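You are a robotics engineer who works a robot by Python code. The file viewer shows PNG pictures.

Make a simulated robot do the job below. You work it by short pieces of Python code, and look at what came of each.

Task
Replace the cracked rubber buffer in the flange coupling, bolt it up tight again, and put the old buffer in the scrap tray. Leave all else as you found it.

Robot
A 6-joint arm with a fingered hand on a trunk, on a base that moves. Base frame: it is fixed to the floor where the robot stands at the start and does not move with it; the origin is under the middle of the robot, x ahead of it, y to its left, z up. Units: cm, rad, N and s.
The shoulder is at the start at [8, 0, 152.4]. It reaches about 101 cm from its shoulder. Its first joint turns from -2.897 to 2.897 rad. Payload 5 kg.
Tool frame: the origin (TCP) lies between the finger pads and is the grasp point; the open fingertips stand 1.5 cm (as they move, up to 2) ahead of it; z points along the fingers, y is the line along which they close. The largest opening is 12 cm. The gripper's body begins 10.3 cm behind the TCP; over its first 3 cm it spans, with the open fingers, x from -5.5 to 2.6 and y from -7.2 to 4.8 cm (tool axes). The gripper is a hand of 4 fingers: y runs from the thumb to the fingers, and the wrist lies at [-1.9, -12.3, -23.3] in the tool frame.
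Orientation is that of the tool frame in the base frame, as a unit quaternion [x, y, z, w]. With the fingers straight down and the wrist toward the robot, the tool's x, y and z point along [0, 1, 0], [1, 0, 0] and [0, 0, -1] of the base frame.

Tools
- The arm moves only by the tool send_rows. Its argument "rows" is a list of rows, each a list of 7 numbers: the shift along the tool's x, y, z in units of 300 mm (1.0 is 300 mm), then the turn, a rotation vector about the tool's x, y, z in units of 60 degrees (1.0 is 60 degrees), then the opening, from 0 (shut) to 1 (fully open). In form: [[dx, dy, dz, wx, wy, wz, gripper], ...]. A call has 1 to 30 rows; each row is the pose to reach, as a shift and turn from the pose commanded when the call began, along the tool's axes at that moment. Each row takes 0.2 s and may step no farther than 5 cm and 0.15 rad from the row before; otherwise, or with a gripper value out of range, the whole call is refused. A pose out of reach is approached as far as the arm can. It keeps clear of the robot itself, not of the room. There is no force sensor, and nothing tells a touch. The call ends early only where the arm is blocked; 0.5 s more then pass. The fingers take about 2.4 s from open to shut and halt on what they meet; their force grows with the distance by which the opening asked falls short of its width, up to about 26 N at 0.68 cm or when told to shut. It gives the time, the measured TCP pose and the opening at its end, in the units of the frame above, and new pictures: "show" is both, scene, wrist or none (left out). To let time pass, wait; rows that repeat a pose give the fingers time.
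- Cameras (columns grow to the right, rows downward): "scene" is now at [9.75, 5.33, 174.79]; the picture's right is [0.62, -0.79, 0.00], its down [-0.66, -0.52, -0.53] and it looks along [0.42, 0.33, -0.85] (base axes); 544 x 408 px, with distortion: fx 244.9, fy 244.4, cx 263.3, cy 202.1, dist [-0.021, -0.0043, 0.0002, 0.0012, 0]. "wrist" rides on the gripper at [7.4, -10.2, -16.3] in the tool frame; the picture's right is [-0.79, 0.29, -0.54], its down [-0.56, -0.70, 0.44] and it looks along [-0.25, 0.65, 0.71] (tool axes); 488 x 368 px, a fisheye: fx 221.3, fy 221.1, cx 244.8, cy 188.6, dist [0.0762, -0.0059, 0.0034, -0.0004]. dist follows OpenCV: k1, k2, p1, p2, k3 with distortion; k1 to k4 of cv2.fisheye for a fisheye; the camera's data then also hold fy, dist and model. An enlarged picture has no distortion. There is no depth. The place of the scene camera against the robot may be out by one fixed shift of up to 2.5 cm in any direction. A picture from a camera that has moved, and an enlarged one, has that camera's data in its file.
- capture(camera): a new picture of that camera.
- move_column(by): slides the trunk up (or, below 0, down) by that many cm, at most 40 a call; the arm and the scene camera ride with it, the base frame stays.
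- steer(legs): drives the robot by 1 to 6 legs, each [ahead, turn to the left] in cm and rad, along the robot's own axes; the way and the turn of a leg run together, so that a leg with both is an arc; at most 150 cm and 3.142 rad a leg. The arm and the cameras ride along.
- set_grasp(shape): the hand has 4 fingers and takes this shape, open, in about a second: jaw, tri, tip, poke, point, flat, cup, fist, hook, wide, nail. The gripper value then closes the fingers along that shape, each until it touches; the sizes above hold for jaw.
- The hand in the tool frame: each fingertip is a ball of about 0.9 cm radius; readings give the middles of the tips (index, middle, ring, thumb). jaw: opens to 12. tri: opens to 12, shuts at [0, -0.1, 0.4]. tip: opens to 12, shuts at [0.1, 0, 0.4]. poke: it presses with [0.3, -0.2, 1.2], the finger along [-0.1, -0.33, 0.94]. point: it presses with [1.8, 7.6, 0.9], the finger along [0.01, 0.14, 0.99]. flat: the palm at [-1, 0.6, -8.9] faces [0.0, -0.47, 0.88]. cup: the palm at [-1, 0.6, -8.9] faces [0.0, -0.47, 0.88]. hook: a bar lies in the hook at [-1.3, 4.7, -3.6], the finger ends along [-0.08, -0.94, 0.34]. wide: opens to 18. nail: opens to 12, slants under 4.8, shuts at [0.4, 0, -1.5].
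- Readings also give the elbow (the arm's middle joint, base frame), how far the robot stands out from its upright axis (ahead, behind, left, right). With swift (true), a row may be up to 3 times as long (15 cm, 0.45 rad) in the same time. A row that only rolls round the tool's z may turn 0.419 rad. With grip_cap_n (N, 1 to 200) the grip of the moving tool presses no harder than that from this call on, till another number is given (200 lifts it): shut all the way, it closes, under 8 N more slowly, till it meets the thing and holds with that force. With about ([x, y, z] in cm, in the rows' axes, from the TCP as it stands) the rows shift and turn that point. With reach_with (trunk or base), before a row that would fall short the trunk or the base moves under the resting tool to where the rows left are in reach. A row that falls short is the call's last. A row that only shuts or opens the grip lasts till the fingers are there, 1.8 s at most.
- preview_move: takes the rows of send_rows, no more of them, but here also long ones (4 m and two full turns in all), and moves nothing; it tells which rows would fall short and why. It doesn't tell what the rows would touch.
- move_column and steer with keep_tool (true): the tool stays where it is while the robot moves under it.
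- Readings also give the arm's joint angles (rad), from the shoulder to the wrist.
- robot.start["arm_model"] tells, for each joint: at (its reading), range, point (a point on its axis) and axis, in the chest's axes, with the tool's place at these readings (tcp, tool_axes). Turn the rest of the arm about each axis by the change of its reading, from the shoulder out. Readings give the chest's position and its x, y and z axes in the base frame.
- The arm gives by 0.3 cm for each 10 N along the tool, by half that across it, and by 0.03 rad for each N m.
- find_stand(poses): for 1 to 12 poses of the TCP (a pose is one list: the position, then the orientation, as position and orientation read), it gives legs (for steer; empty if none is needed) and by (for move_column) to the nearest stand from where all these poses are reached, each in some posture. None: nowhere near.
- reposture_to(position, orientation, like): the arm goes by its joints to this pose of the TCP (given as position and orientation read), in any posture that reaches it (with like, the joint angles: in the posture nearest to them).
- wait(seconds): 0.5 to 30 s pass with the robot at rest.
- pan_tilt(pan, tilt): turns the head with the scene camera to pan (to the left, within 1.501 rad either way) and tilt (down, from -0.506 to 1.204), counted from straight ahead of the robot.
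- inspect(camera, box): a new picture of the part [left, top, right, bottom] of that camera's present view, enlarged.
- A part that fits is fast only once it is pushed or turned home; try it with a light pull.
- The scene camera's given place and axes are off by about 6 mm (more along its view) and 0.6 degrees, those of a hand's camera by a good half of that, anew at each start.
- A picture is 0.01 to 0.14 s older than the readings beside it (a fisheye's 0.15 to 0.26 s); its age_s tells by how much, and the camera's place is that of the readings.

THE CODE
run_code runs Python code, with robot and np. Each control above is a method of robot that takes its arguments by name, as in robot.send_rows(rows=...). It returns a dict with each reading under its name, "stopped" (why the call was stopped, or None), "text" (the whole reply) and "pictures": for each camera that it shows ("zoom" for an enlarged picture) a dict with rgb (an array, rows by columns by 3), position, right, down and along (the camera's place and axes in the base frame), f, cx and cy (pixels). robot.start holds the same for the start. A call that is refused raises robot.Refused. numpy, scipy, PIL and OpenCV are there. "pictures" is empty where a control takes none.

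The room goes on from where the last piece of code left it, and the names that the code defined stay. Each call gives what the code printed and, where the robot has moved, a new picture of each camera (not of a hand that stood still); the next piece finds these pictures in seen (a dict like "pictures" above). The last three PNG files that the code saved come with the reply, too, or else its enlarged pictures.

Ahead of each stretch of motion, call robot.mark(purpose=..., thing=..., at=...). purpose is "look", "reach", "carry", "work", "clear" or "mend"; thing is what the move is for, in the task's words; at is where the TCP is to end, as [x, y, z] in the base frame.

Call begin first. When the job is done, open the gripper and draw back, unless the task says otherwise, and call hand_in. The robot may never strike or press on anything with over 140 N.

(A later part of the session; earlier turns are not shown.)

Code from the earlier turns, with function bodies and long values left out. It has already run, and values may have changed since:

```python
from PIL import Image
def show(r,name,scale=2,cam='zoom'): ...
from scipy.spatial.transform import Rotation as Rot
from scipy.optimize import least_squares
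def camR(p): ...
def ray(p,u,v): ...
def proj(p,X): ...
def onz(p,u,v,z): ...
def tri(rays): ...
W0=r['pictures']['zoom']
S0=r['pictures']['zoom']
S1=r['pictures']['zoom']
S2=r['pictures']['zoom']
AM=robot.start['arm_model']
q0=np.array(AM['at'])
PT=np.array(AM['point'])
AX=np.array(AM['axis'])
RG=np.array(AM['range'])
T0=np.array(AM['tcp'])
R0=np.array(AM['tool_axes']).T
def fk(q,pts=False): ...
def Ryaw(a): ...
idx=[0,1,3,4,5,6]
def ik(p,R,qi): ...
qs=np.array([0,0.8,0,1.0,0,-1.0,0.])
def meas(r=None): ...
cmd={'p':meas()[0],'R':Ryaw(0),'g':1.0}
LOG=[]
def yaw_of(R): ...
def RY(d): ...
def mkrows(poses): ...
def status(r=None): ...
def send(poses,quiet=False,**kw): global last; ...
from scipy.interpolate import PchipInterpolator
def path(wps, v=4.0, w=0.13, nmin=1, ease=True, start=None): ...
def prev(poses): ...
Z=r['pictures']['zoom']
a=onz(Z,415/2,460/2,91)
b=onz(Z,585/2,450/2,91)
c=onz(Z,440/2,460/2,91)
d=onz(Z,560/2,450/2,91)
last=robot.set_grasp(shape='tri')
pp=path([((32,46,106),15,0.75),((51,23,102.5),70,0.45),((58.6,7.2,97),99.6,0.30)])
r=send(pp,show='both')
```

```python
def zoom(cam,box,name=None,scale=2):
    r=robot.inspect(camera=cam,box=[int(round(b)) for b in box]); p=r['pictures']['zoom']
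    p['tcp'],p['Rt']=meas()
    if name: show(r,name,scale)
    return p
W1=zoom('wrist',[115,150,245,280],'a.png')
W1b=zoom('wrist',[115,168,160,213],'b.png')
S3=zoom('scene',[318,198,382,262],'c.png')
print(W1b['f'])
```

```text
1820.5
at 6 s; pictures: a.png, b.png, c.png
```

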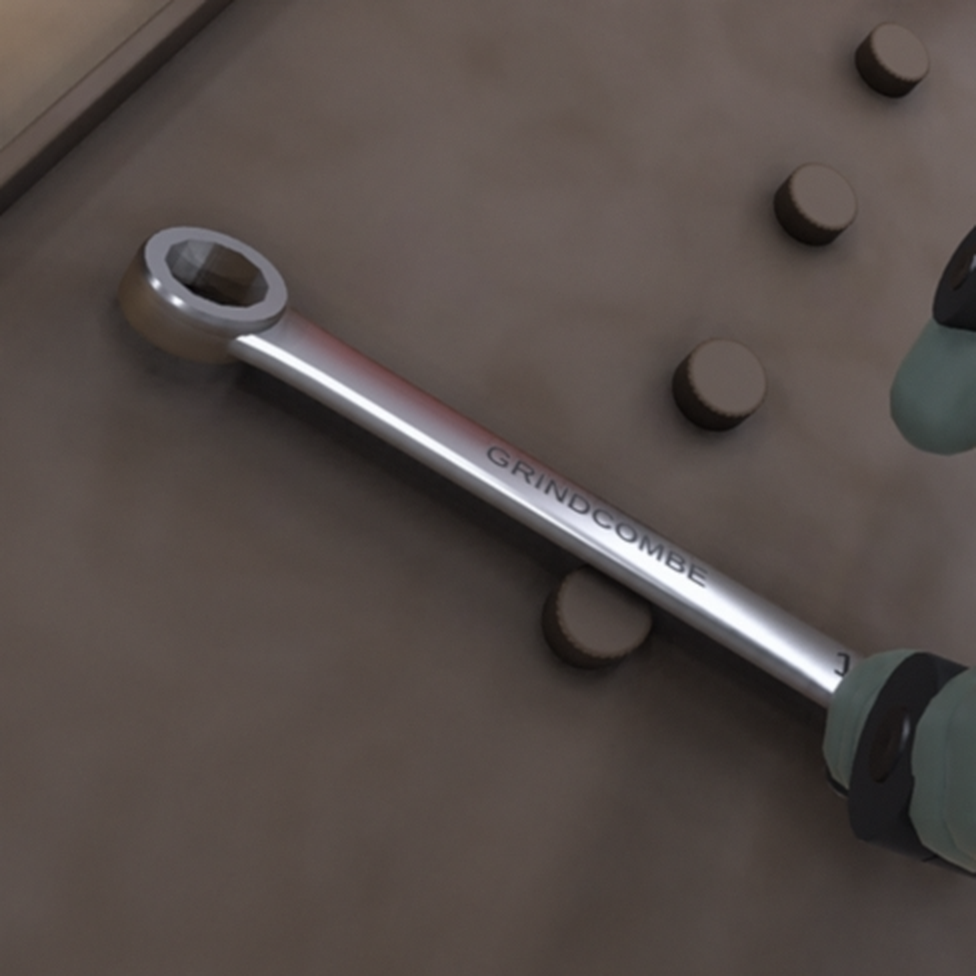

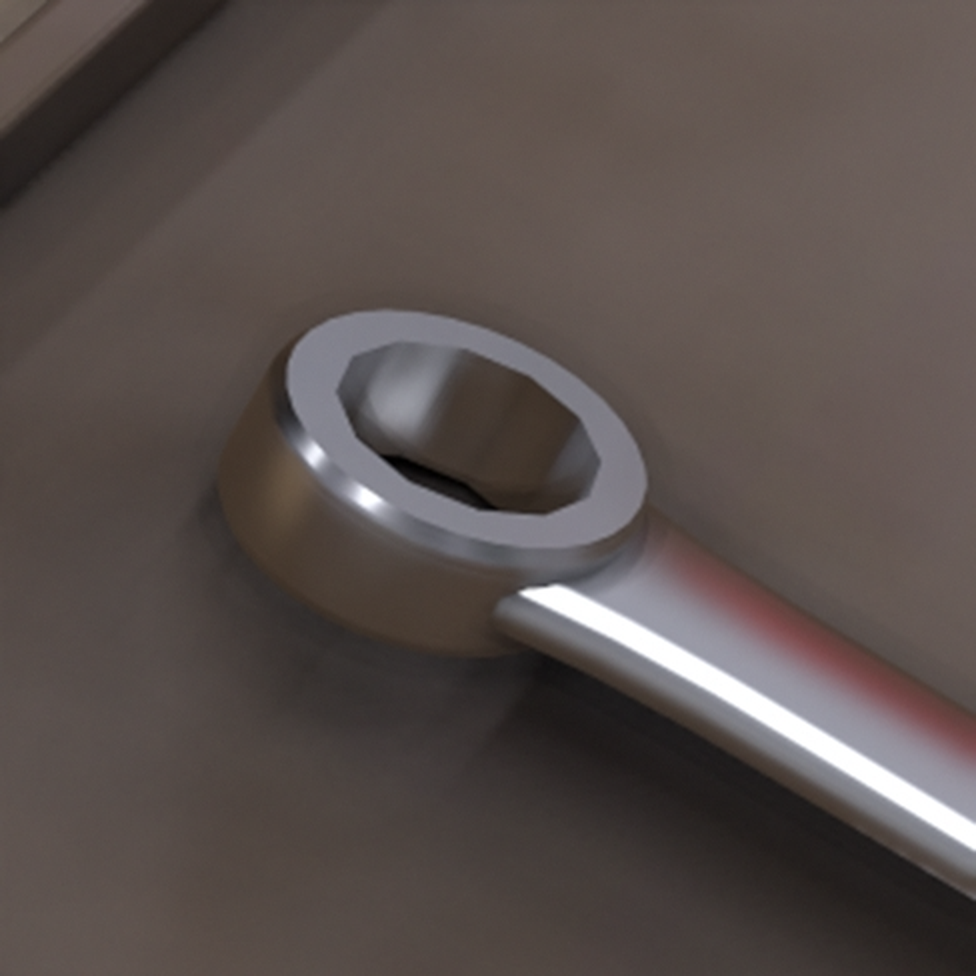

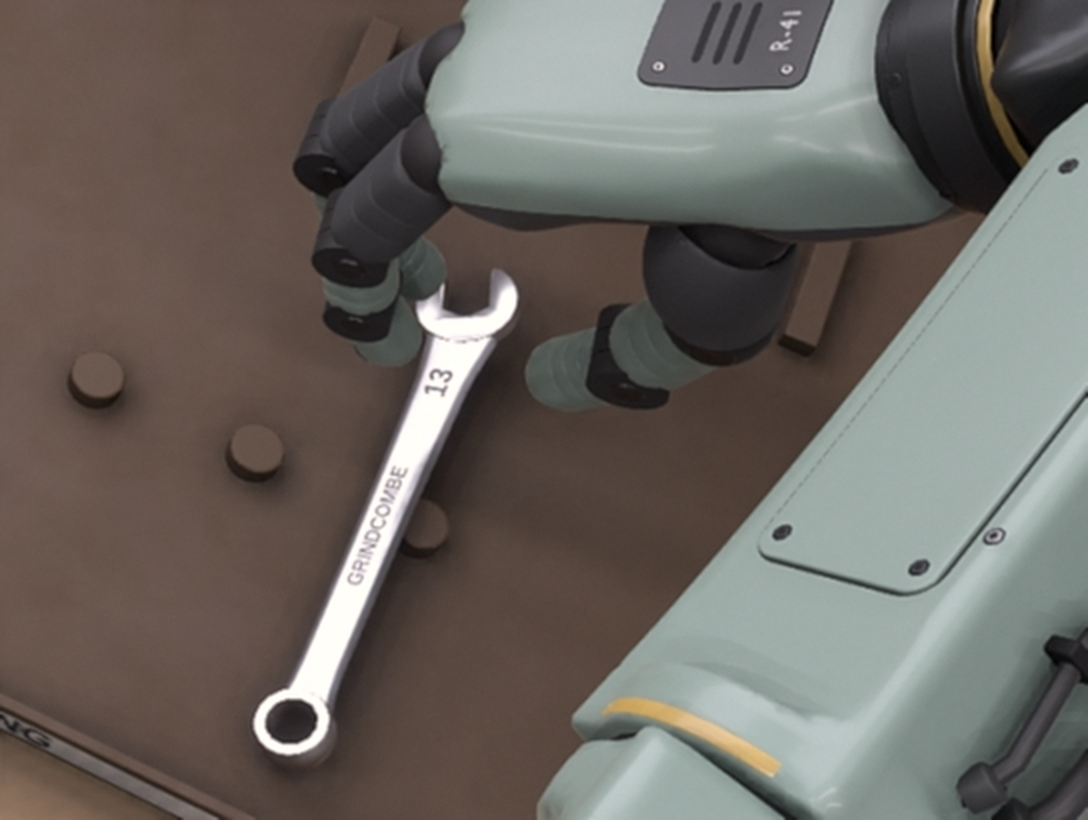

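```python
from PIL import ImageDraw
def tips_world(r=None):
    r=r or last; p,R=meas(r); return p+np.array(r['fingertips'])@R.T
def sphere_outline(p,C,rad,n=48):
    d=C-p['position'];L=np.linalg.norm(d);d=d/L
    a=np.cross(d,[0.3,0.2,1]);a/=np.linalg.norm(a);b=np.cross(d,a);t=np.linspace(0,2*np.pi,n)
    return C+rad*(np.outer(np.cos(t),a)+np.outer(np.sin(t),b))
def circ(C,rad,n=60,R=np.eye(3),ph=0):
    t=np.linspace(0,2*np.pi,n+1)+ph; return np.array(C)+(rad*np.c_[np.cos(t),np.sin(t),0*t])@R.T
def overlay(p,curves,name,scale=2,cols=None,gamma=1.0):
    a=p['rgb']
    if gamma!=1: a=(255*(a/255.)**gamma).astype(np.uint8)
    im=Image.fromarray(a);im=im.resize((im.width*scale,im.height*scale),Image.LANCZOS);D=ImageDraw.Draw(im)
    for i,c in enumerate(curves):
        uv=(proj(p,c)+0.5)*scale-0.5;col=(cols[i] if cols else (255,0,0))
        if len(uv)==1: D.ellipse([uv[0,0]-2,uv[0,1]-2,uv[0,0]+2,uv[0,1]+2],fill=col)
        else: D.line([tuple(x) for x in uv],fill=col,width=1)
    im.save(name)
def px(u,v,scale=2): return (u+0.5)/scale-0.5,(v+0.5)/scale-0.5
W2=zoom('wrist',[210,180,300,280]);S4=zoom('scene',[332,205,364,235])
T=tips_world()
overlay(W2,[sphere_outline(W2,t,0.9) for t in T],'a.png',gamma=0.7)
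overlay(S4,[sphere_outline(S4,t,0.9) for t in T],'b.png',gamma=0.7)
for k,(s,w) in {'ring':((292,719),(216,274)),'peg2':((96,376),(817,198)),'peg3':((256,450),(722,378)),'peg4':((420,524),(603,612)),'G':((355,581),(497,457)),'E':((398,472),(697,576))}.items():
    print(k,tri([ray(S3,*px(*s)),ray(W1,*px(*w))]))
print(tri([ray(S2,*px(675,377)),ray(W1,*px(895,55))]))
```

```text
ring (array([48.02 ,  5.565, 92.697]), [0.0, 0.0])
peg2 (array([53.903, 15.353, 91.93 ]), [0.15, 0.15])
peg3 (array([54.685, 10.433, 92.128]), [0.1, 0.1])
peg4 (array([55.516,  5.586, 92.32 ]), [0.04, 0.04])
G (array([52.708,  6.215, 92.634]), [0.01, 0.01])
E (array([56.31 ,  6.856, 92.733]), [0.07, 0.07])
(array([53.135, 20.275, 91.793]), [0.18, 0.18])
at 6 s; pictures: a.png, b.png
```

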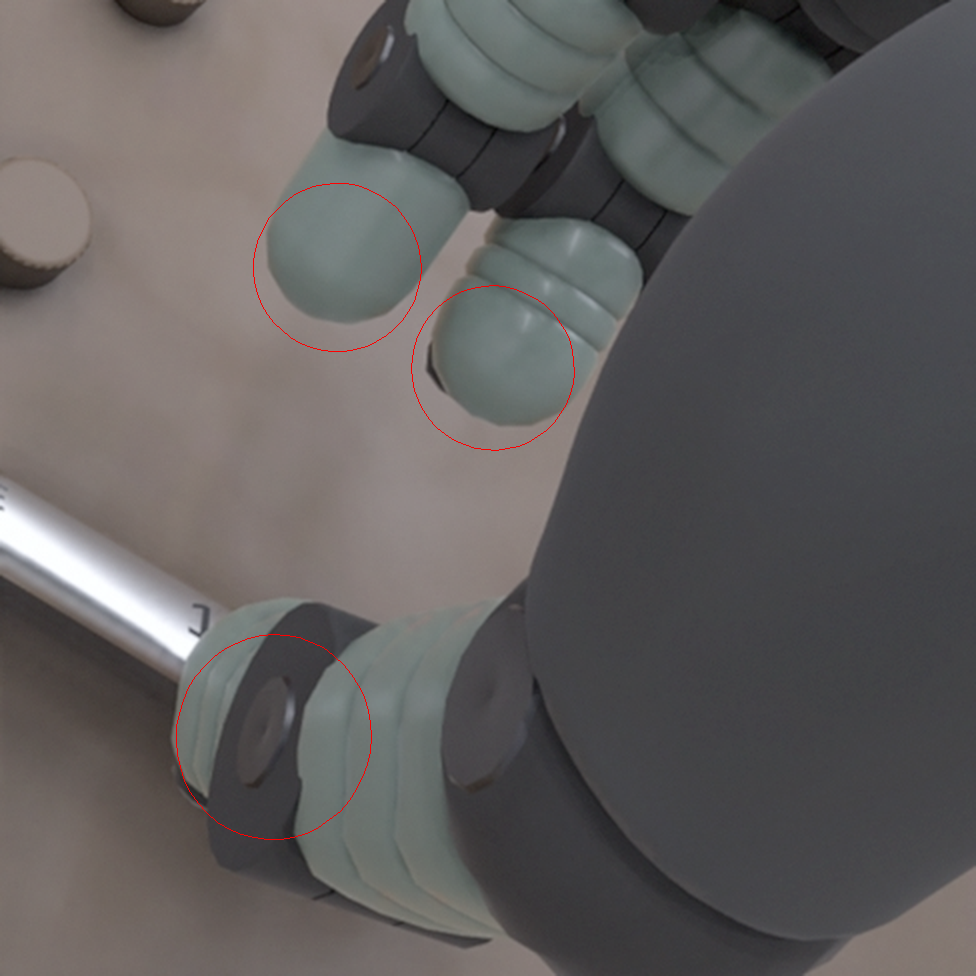

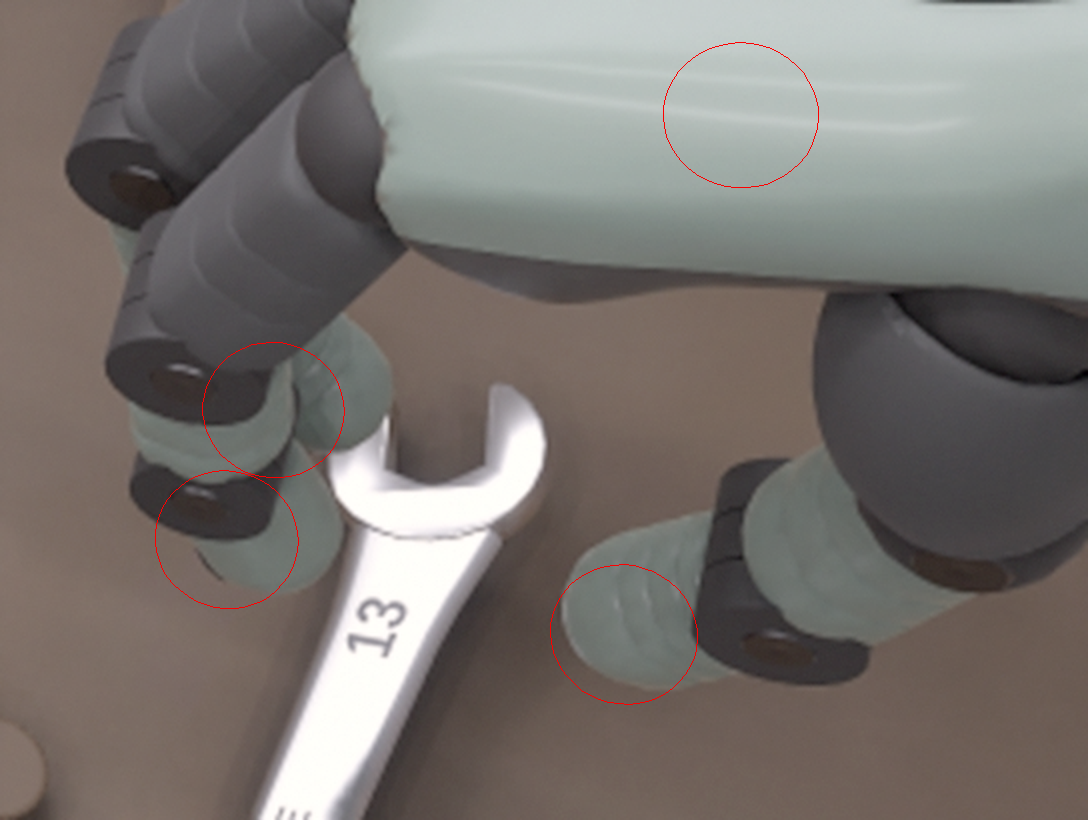

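```python
Wraw1=seen['wrist'];Wraw1['tcp'],Wraw1['Rt']=meas()
Wraw0=robot.start['pictures']['wrist'];Wraw0['tcp'],Wraw0['Rt']=meas(robot.start)
W0['tcp'],W0['Rt']=meas(robot.start)
for w in (Wraw0,Wraw1): print(w['Rt'].T@(w['position']-w['tcp']),'\n',w['Rt'].T@camR(w))
W3=zoom('wrist',[243,22,313,92],'a.png')
W4=zoom('wrist',[200,62,280,142],'b.png')
W5=zoom('wrist',[298,35,402,139],'c.png')
```

```text
[  7.306 -10.27  -16.199] 
 [[-0.788 -0.56  -0.255]
 [ 0.287 -0.701  0.653]
 [-0.545  0.441  0.713]]
[  7.327 -10.201 -16.386] 
 [[-0.79  -0.558 -0.254]
 [ 0.286 -0.702  0.653]
 [-0.543  0.443  0.714]]
at 6 s; pictures: a.png, b.png, c.png
```

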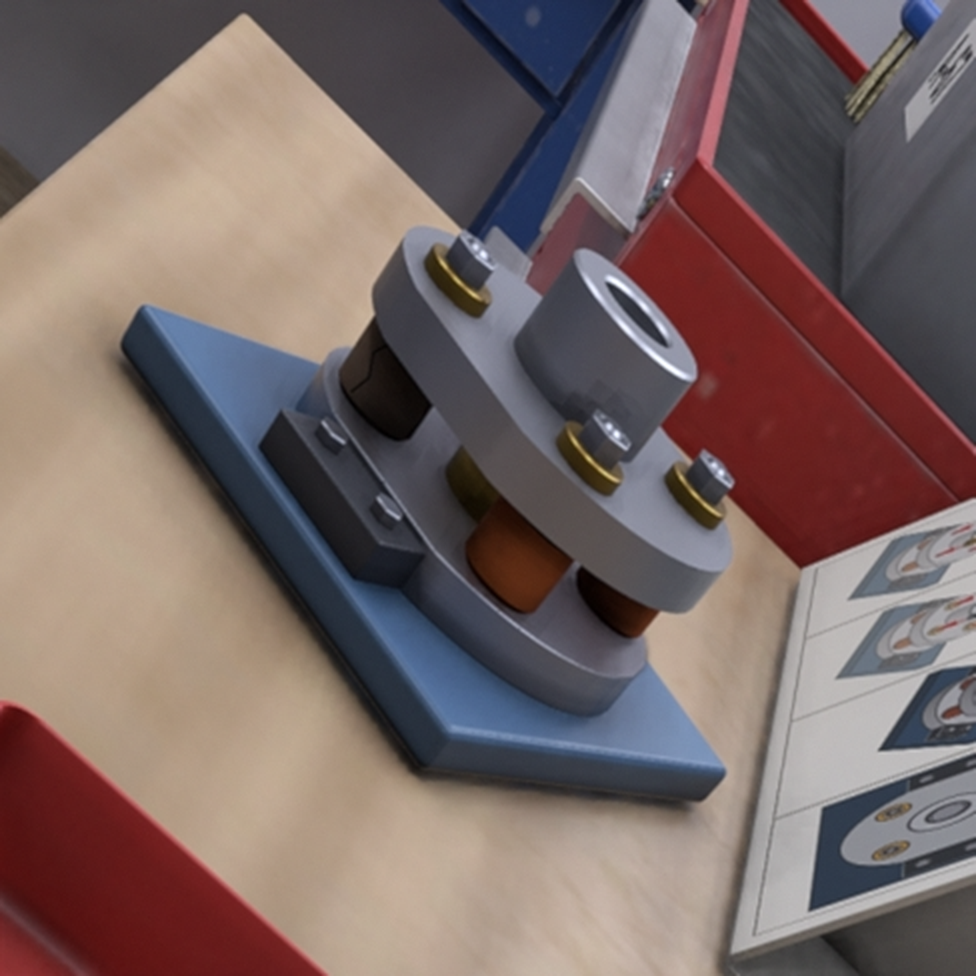

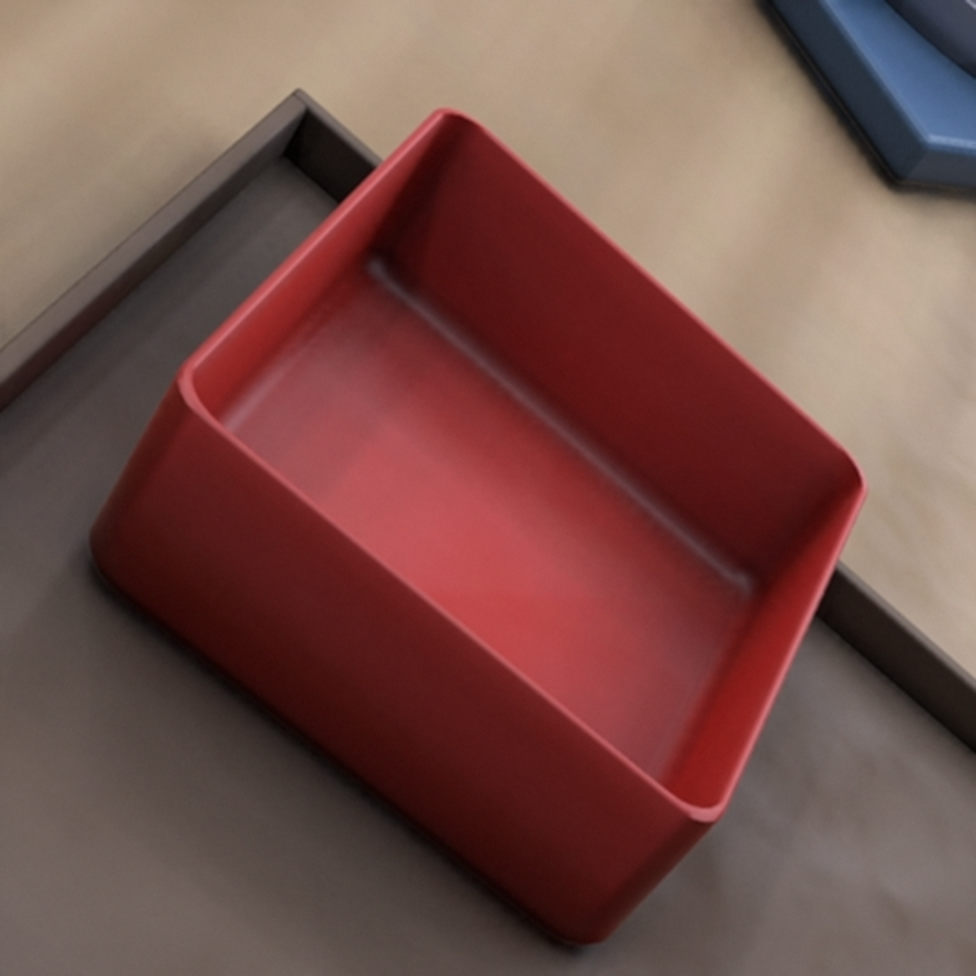

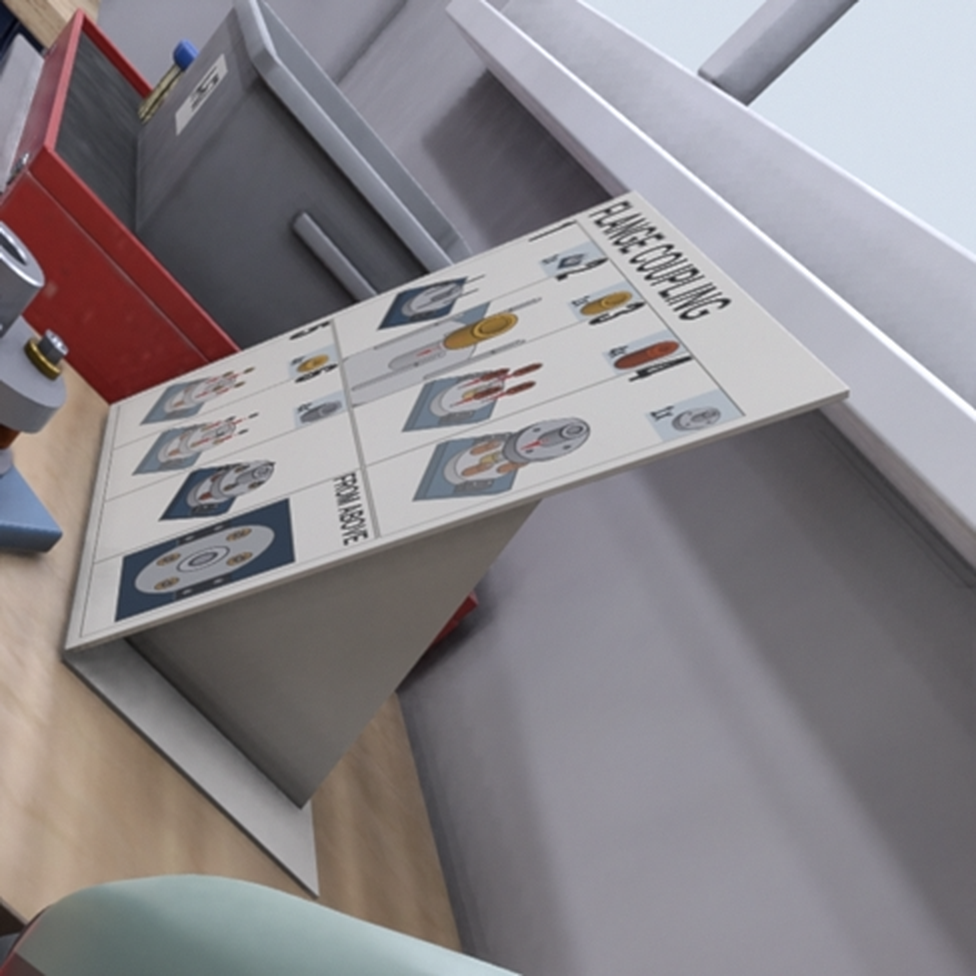

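```python
S5=zoom('scene',[240,190,300,240],'a.png')
S6=zoom('scene',[135,60,255,165],'b.png')
W6=zoom('wrist',[170,140,250,250],'c.png')
```

```text
at 6 s; pictures: a.png, b.png, c.png
```

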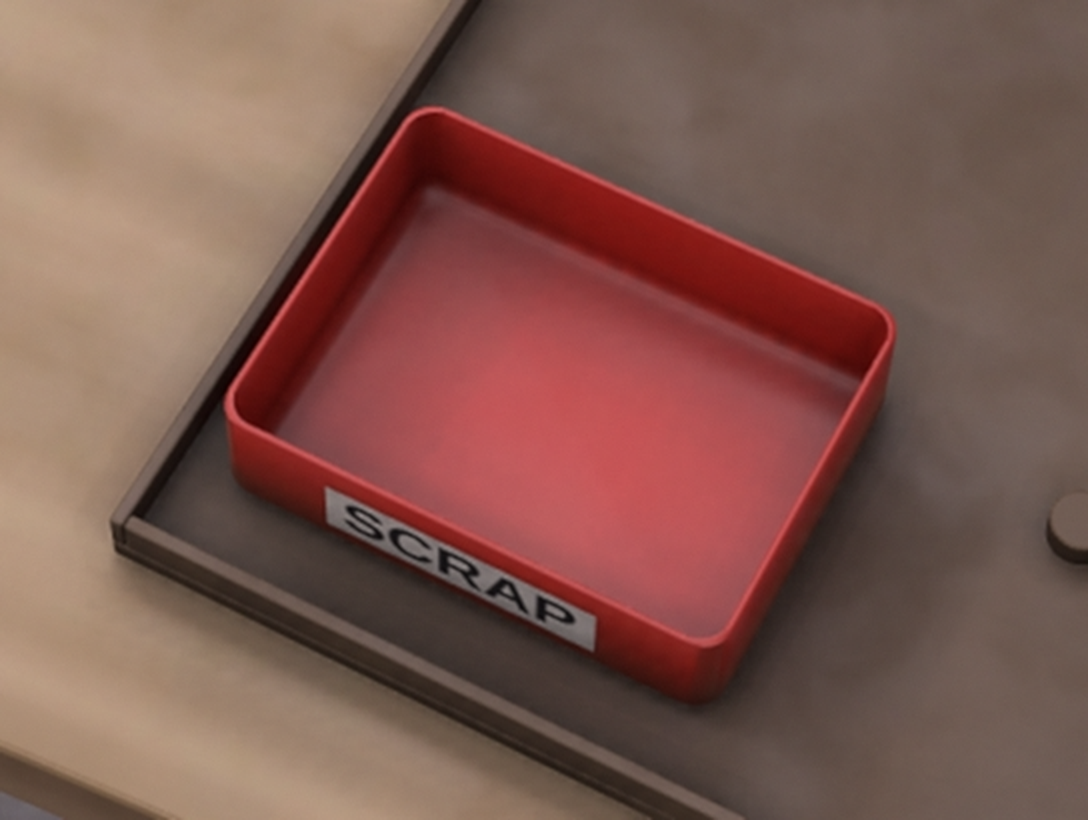

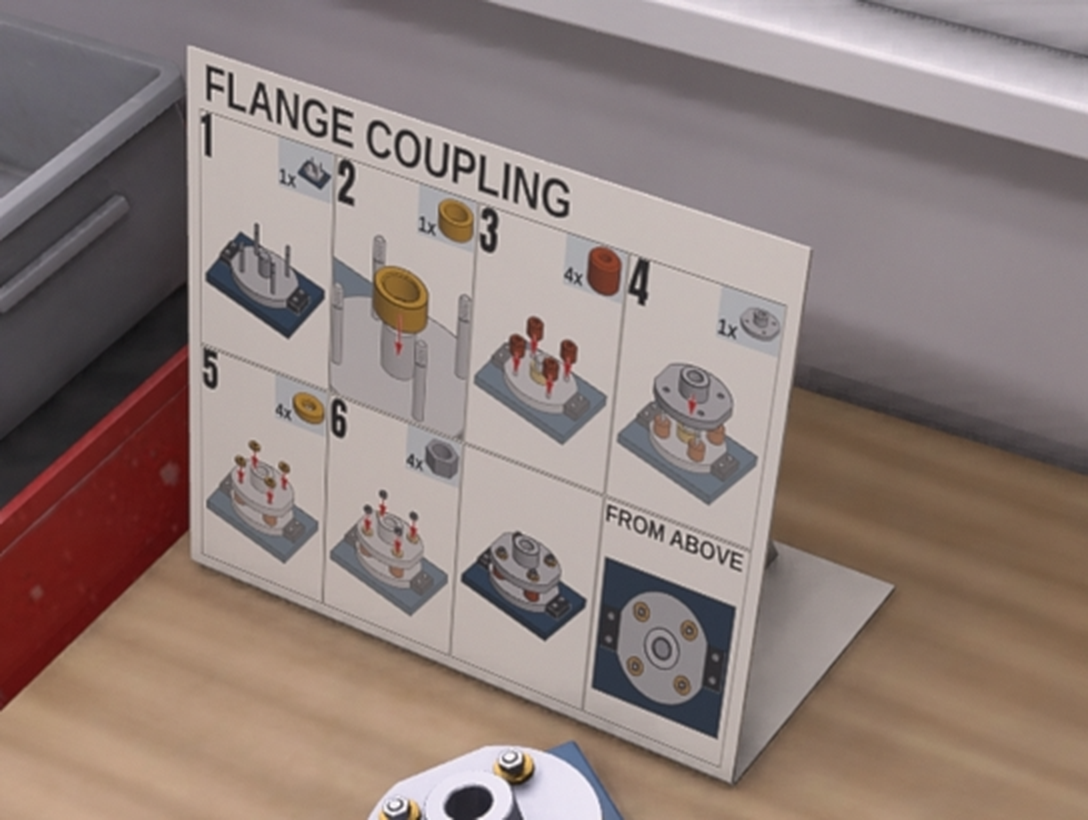

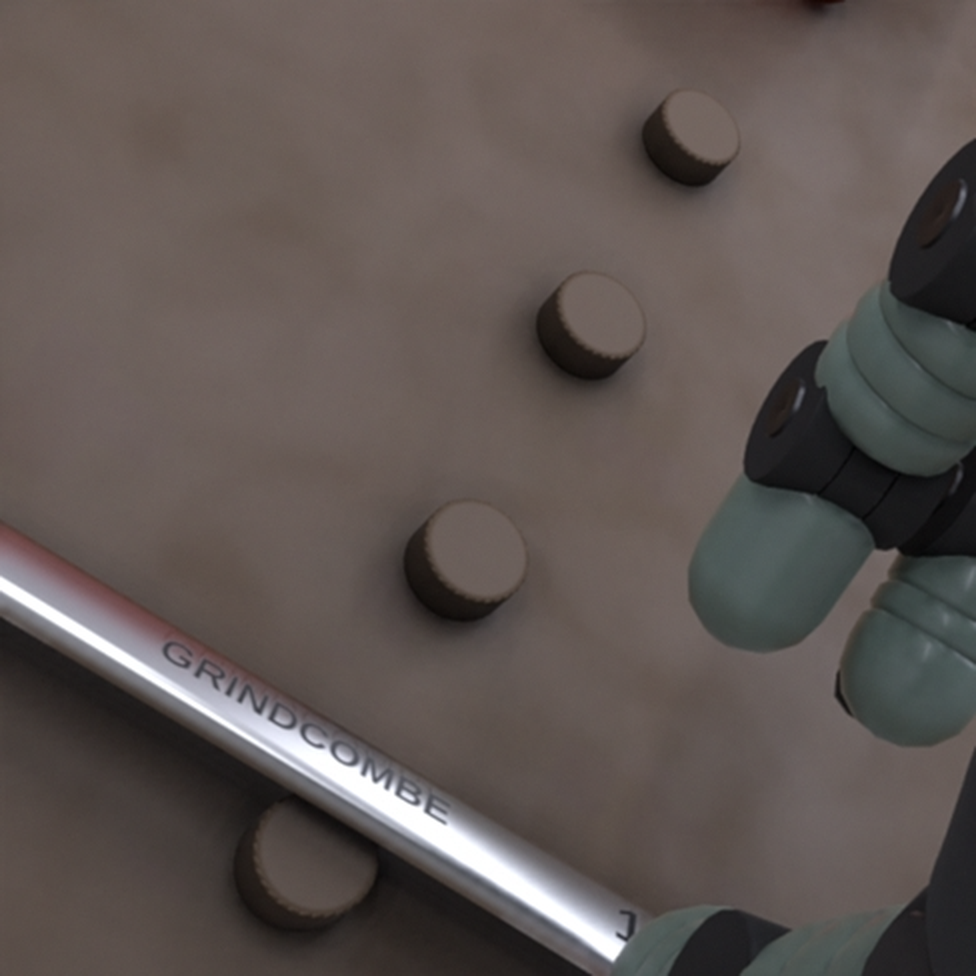

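```python
OBS=[]  # (name, picture, u, v, sigma in rad)
def ob(name,p,u,v,scale=2,sig=1.5):
    uu,vv=px(u,v,scale) if scale!=1 else (u,v)
    OBS.append((name,p,uu,vv,np.hypot(sig/scale/p['f'],0.0004)))
for p in (S0,S1,S2,S3,S4,S5,S6): p['cam']='scene'
for p in (W0,W1,W1b,W2,W3,W4,W5,W6,Wraw0,Wraw1): p['cam']='wrist'
for n,(u,v) in {'sN':(418,397),'sL':(338,249),'sR':(625,305),'sF':(542,163),'hub':(468,246),'b1':(568,553),'b2':(654,514)}.items(): ob(n,S0,u,v)
for n,(u,v) in {'sN':(588,569),'sL':(401,340),'sR':(754,525),'hub':(611,388),'b1':(651,815),'b2':(717,789),'cw1':(667,122),'cw2':(763,197),'cw3':(610,233),'cw4':(705,304)}.items(): ob(n,W0,u,v)
for n,(u,v) in {'sN':(481,251),'sR':(615,430),'sF':(718,468),'hub':(637,311),'b1':(336,430),'b2':(390,507),'cw4':(891,851),'cw2':(893,812)}.items(): ob(n,W3,u,v)
for n,(u,v) in {'cw1':(642,611),'cw2':(689,630),'cw3':(635,666),'cw4':(682,684),'cTL':(187,45),'cTR':(811,248),'cBack':(894,585),'cBR':(733,783)}.items(): ob(n,S6,u,v)
for n,(u,v) in {'cTL':(632,190),'cTR':(849,392),'cBack':(318,896),'cBR':(63,653)}.items(): ob(n,W5,u,v,sig=2)
ob('matFL',S5,110,521);ob('matFL',W4,299,88)
for n,(u,v) in {'peg1':(699,128),'peg2':(600,315),'peg3':(475,551),'peg4':(315,857)}.items(): ob(n,W6,u,v,sig=2)
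ob('peg1',S2,675,377);ob('peg2',S3,96,376);ob('peg3',S3,256,450);ob('peg4',S3,420,524,sig=3)
ob('ring',S3,292,719);ob('ring',W1b,468,429);ob('G',S3,355,581);ob('G',W6,177,656);ob('E',S3,398,472);ob('E',W6,433,807)
FIX={}
def corr(p,x):
    q=dict(p);R=camR(p);k=0 if p['cam']=='scene' else 6
    q['position']=np.array(p['position'])+R@x[k:k+3];R=R@Rot.from_rotvec(x[k+3:k+6]).as_matrix()
    q['right'],q['down'],q['along']=R.T;return q
def BA(same=[],show_res=True):
    names=sorted({o[0] for o in OBS if o[0] not in FIX})
    X0=np.array([tri([ray(o[1],o[2],o[3]) for o in OBS if o[0]==n])[0] for n in names])
    loc=[camR(o[1]).T@ray(o[1],o[2],o[3])[1] for o in OBS]
    def f(x):
        P=dict(zip(names,x[12:].reshape(-1,3)));P.update(FIX);res=[]
        Rc={k:Rot.from_rotvec(x[k+3:k+6]).as_matrix() for k in(0,6)}
        for o,l in zip(OBS,loc):
            p=o[1];k=0 if p['cam']=='scene' else 6;R=camR(p)
            d=Rc[k].T@(R.T@(P[o[0]]-p['position'])-x[k:k+3]);d/=np.linalg.norm(d)
            res+=list((d-l)/o[4])
        res+=list(x[:3]/1.2)+list(x[3:6]/0.008)+list(x[6:9]/0.25)+list(x[9:12]/0.005)
        for g in same:
            z=np.array([P[n][2] for n in g]);res+=list((z-z.mean())/0.02)
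        return np.array(res)
    s=least_squares(f,np.r_[np.zeros(12),X0.ravel()],loss='soft_l1')
    C=np.linalg.inv(s.jac.T@s.jac);sd=np.sqrt(np.diag(C))
    P=dict(zip(names,s.x[12:].reshape(-1,3)))
    if show_res:
        print('cal',s.x[:12].round(4),'\nsd',sd[:12].round(4))
        for i,n in enumerate(names): print(n,P[n],sd[12+3*i:15+3*i],[round(float(np.linalg.norm(s.fun[3*j:3*j+3])),1) for j,o in enumerate(OBS) if o[0]==n])
    return s.x[:12],P
SAME=[['peg1','peg2','peg3','peg4'],['sN','sL','sR','sF'],['b1','b2'],['cTL','cTR']]
CAL,PP=BA(SAME)
```

```text
cal [-0.31  -0.203  0.191 -0.003 -0.002 -0.001 -0.087  0.015 -0.078  0.003  0.009 -0.002] 
sd [0.58  0.388 0.487 0.004 0.005 0.003 0.239 0.222 0.248 0.003 0.003 0.003]
E [56.384  7.269 92.09 ] [0.17  0.221 0.359] [0.9, 0.3]
G [52.78   6.634 92.007] [0.169 0.22  0.35 ] [0.7, 0.2]
b1 [37.953 65.643 93.416] [0.139 0.116 0.352] [0.2, 0.4, 0.7]
b2 [40.58  64.644 93.417] [0.13  0.109 0.352] [0.2, 0.3, 0.3]
cBR [56.247 68.321 90.77 ] [0.135 0.214 0.392] [0.0, 0.0]
cBack [74.934 71.932 90.769] [0.2   0.28  0.423] [0.2, 0.2]
cTL [ 62.888 112.1   116.821] [0.294 0.501 0.365] [0.2, 0.3]
cTR [ 70.78   71.136 116.82 ] [0.193 0.244 0.363] [0.1, 0.1]
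cw1 [58.723 76.541 97.775] [0.185 0.146 0.368] [0.0, 0.1]
cw2 [58.728 73.167 97.995] [0.152 0.135 0.361] [0.8, 46.3, 4.1]
cw3 [57.017 76.201 94.92 ] [0.188 0.144 0.378] [0.1, 0.2]
cw4 [57.671 72.944 94.934] [0.12  0.131 0.366] [0.4, 0.4, 0.0]
hub [41.771 71.996 99.439] [0.148 0.124 0.342] [0.8, 0.5, 0.7]
matFL [38.993 38.485 91.883] [0.137 0.145 0.316] [0.5, 0.4]
peg1 [53.096 20.741 91.593] [0.13  0.191 0.322] [0.2, 0.3]
peg2 [53.932 15.853 91.595] [0.143 0.193 0.322] [0.1, 0.2]
peg3 [54.779 10.928 91.596] [0.157 0.2   0.323] [0.2, 0.4]
peg4 [55.654  6.002 91.594] [0.173 0.212 0.323] [0.1, 0.1]
ring [47.951  5.904 92.176] [0.179 0.221 0.338] [1.1, 0.2]
sF [46.087 73.938 98.017] [0.138 0.156 0.344] [0.4, 0.4]
sL [39.885 76.195 98.019] [0.165 0.14  0.343] [0.4, 0.3]
sN [37.568 69.963 98.01 ] [0.154 0.123 0.343] [0.7, 0.3, 1.1]
sR [43.788 67.71  98.02 ] [0.131 0.112 0.343] [0.7, 0.6, 0.2]
at 6 s; pictures: none, as the robot has not moved
```

```python
OBS[:]=[o for o in OBS if not(o[0]=='cw2' and o[1] is W3)]
ob('cw3',W3,893,812)
CAL,PP=BA(SAME,False);print(CAL.round(4))
def C(p): return corr(p,CAL)
V=np.array([px(*a) for a in [(337,390),(352,357),(398,342),(465,346),(530,376),(580,417),(601,462),(588,497),(545,515),(475,510),(408,478),(357,436)]])
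def f(x):
    R=Rot.from_rotvec([x[3],x[4],0]).as_matrix();t=x[5]-np.arange(12)*np.pi/6
    X=x[:3]+(x[6]*np.c_[np.cos(t),np.sin(t),0*t])@R.T
    return np.r_[(proj(C(W1b),X)-V).ravel(),(x[:3]-PP['ring'])*20]
best=min((least_squares(f,np.r_[PP['ring'],-0.3,0,ph,0.77]) for ph in np.arange(0,6.28,0.5)),key=lambda s:s.cost)
x=best.x;print(x,best.cost,np.degrees(x[3:6]),Rot.from_rotvec([x[3],x[4],0]).apply([0,0,1]))
RR=Rot.from_rotvec([x[3],x[4],0]).as_matrix()
overlay(C(W1b),[circ(x[:3],x[6],12,RR,x[5]),circ(x[:3],1.08,60,RR),circ(x[:3]-RR[:,2]*0.9,1.17,60,RR)],'a.png')
overlay(C(S3),[circ(x[:3],x[6],12,RR,x[5]),circ(x[:3],1.08,60,RR)]+[circ(PP['peg%d'%i]-[0,0,h],0.85) for i in(2,3,4) for h in(0,0.8)]+[sphere_outline(S3,t,0.9) for t in T],'b.png')
overlay(C(W6),[circ(PP['peg%d'%i]-[0,0,h],0.85) for i in(1,2,3,4) for h in(0,0.8)]+[sphere_outline(W6,t,0.9) for t in T],'c.png',gamma=0.7)
```

```text
[-0.336 -0.206  0.189 -0.003 -0.001 -0.001 -0.058  0.02  -0.06   0.003  0.008 -0.001]
[47.947  5.941 92.195 -0.471 -0.094  3.833  0.743] 4.68608851612904 [-27.007  -5.407 219.618] [-0.091  0.453  0.887]
at 6 s; pictures: a.png, b.png, c.png
```

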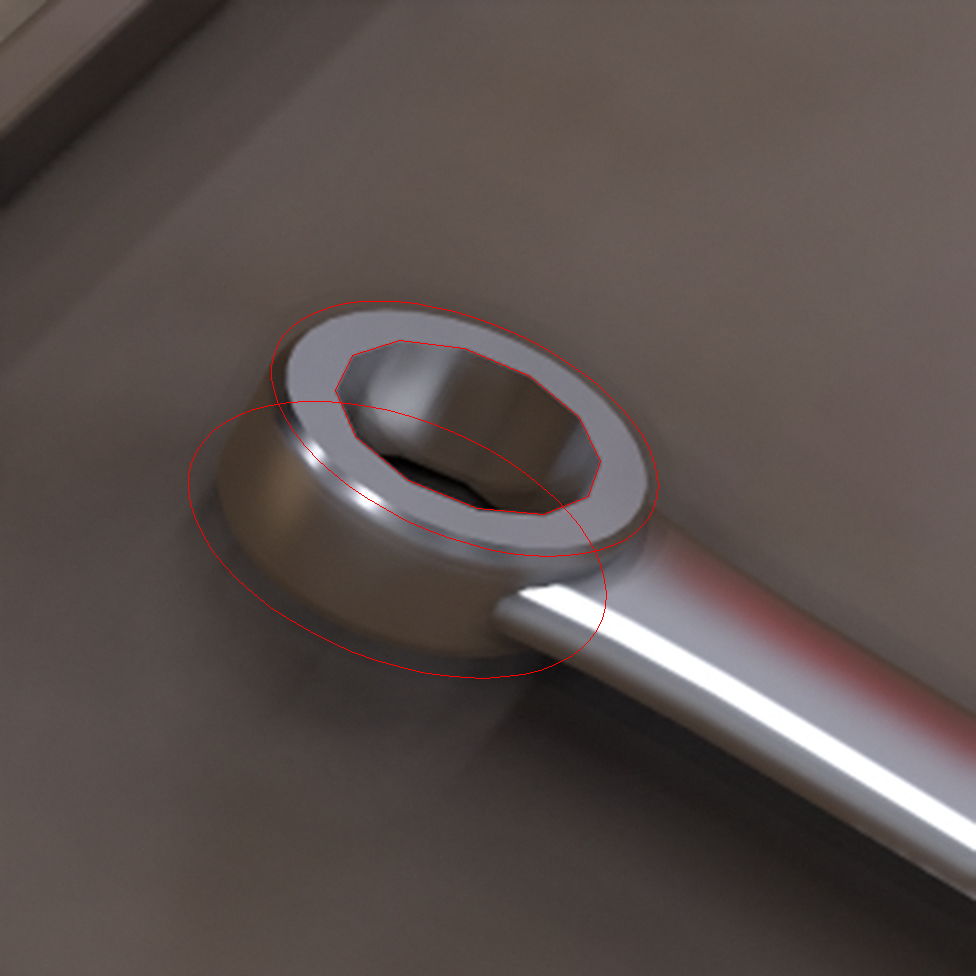

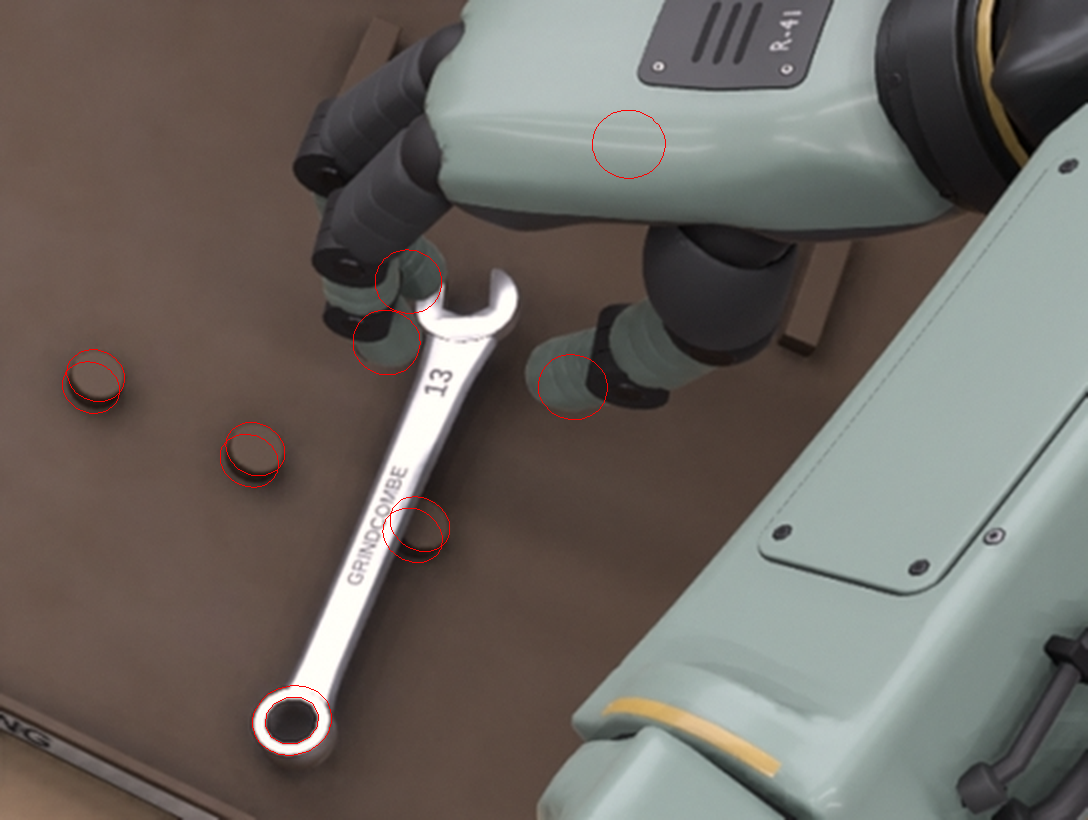

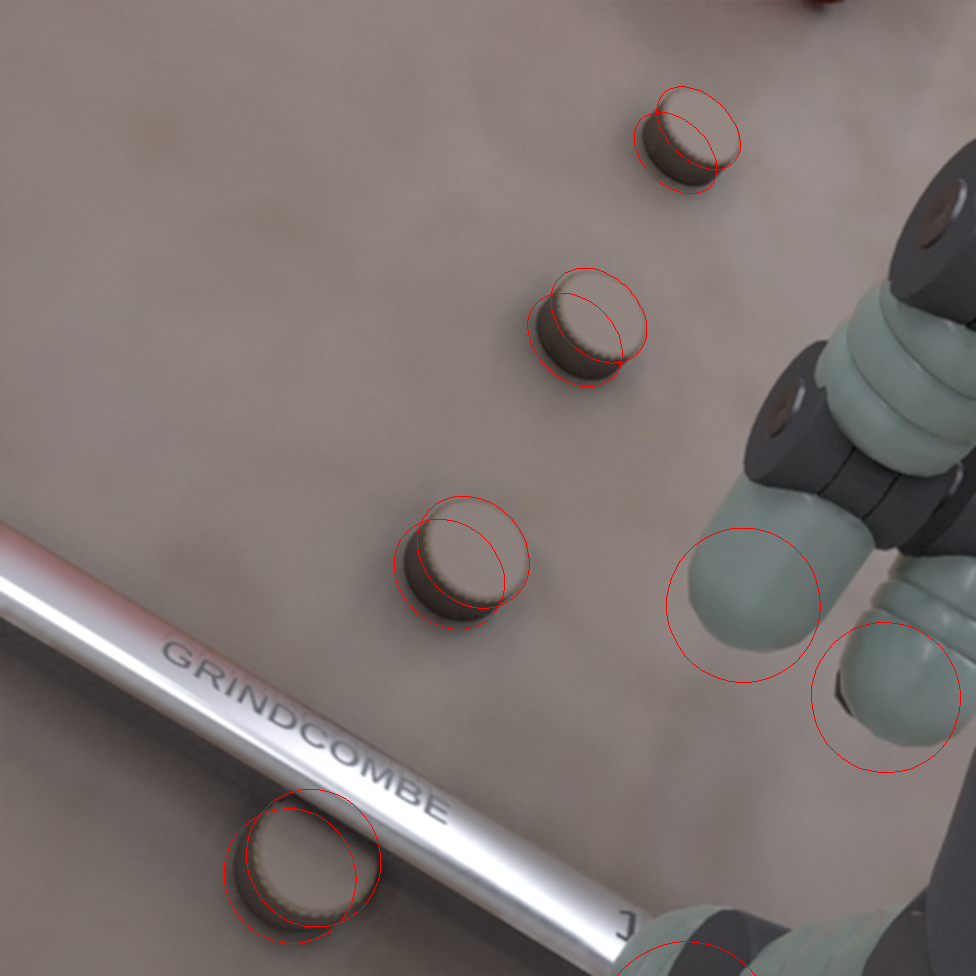

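```python
CAMLOG=[]
def snap():
    r=robot.capture(camera='wrist');p=r['pictures']['wrist'];p['cam']='wrist';p['tcp'],p['Rt']=meas()
    CAMLOG.append((np.array(p['position']),camR(p),*meas(),cmd['p'].copy(),cmd['R'].copy(),np.array(last['joint angles'])))
    return p
_zoom=zoom
def zoom(cam,box,name=None,scale=2):
    p=_zoom(cam,box,name,scale);p['cam']=cam;return p
snap()
SP0=np.array([47.99,5.75,0]);su=np.array([np.cos(np.radians(9.65)),np.sin(np.radians(9.65)),0]);sv=np.array([-su[1],su[0],0])
def sp(a,l,z): return SP0+a*su+l*sv+[0,0,z]
robot.mark(purpose='reach',thing='spanner',at=list(sp(10.4,1.0,92.3)))
r=send(path([(sp(10.4,0.9,93.3),99.65,0.30)],v=1.5))
w=snap();print(last['fingertips'])
W7=zoom('wrist',[120,150,290,320],'a.png')
S7=zoom('scene',[322,208,362,248],'b.png')
W7b=zoom('wrist',[190,180,280,270],'c.png')
```

```text
t 7.0 pos [58.2   8.3  93.49] yaw 99.52 z-axis [ 0.004 -0.002 -1.   ] err [ 0.108 -0.081  0.19 ] grip 3.43 stopped None
[[1.08, 2.73, 0.44], [-1.16, 2.76, 0.47], [-3.35, -0.75, -6.64], [-0.07, -2.82, 0.39]]
at 7 s; pictures: scene, wrist, a.png, b.png, c.png
```

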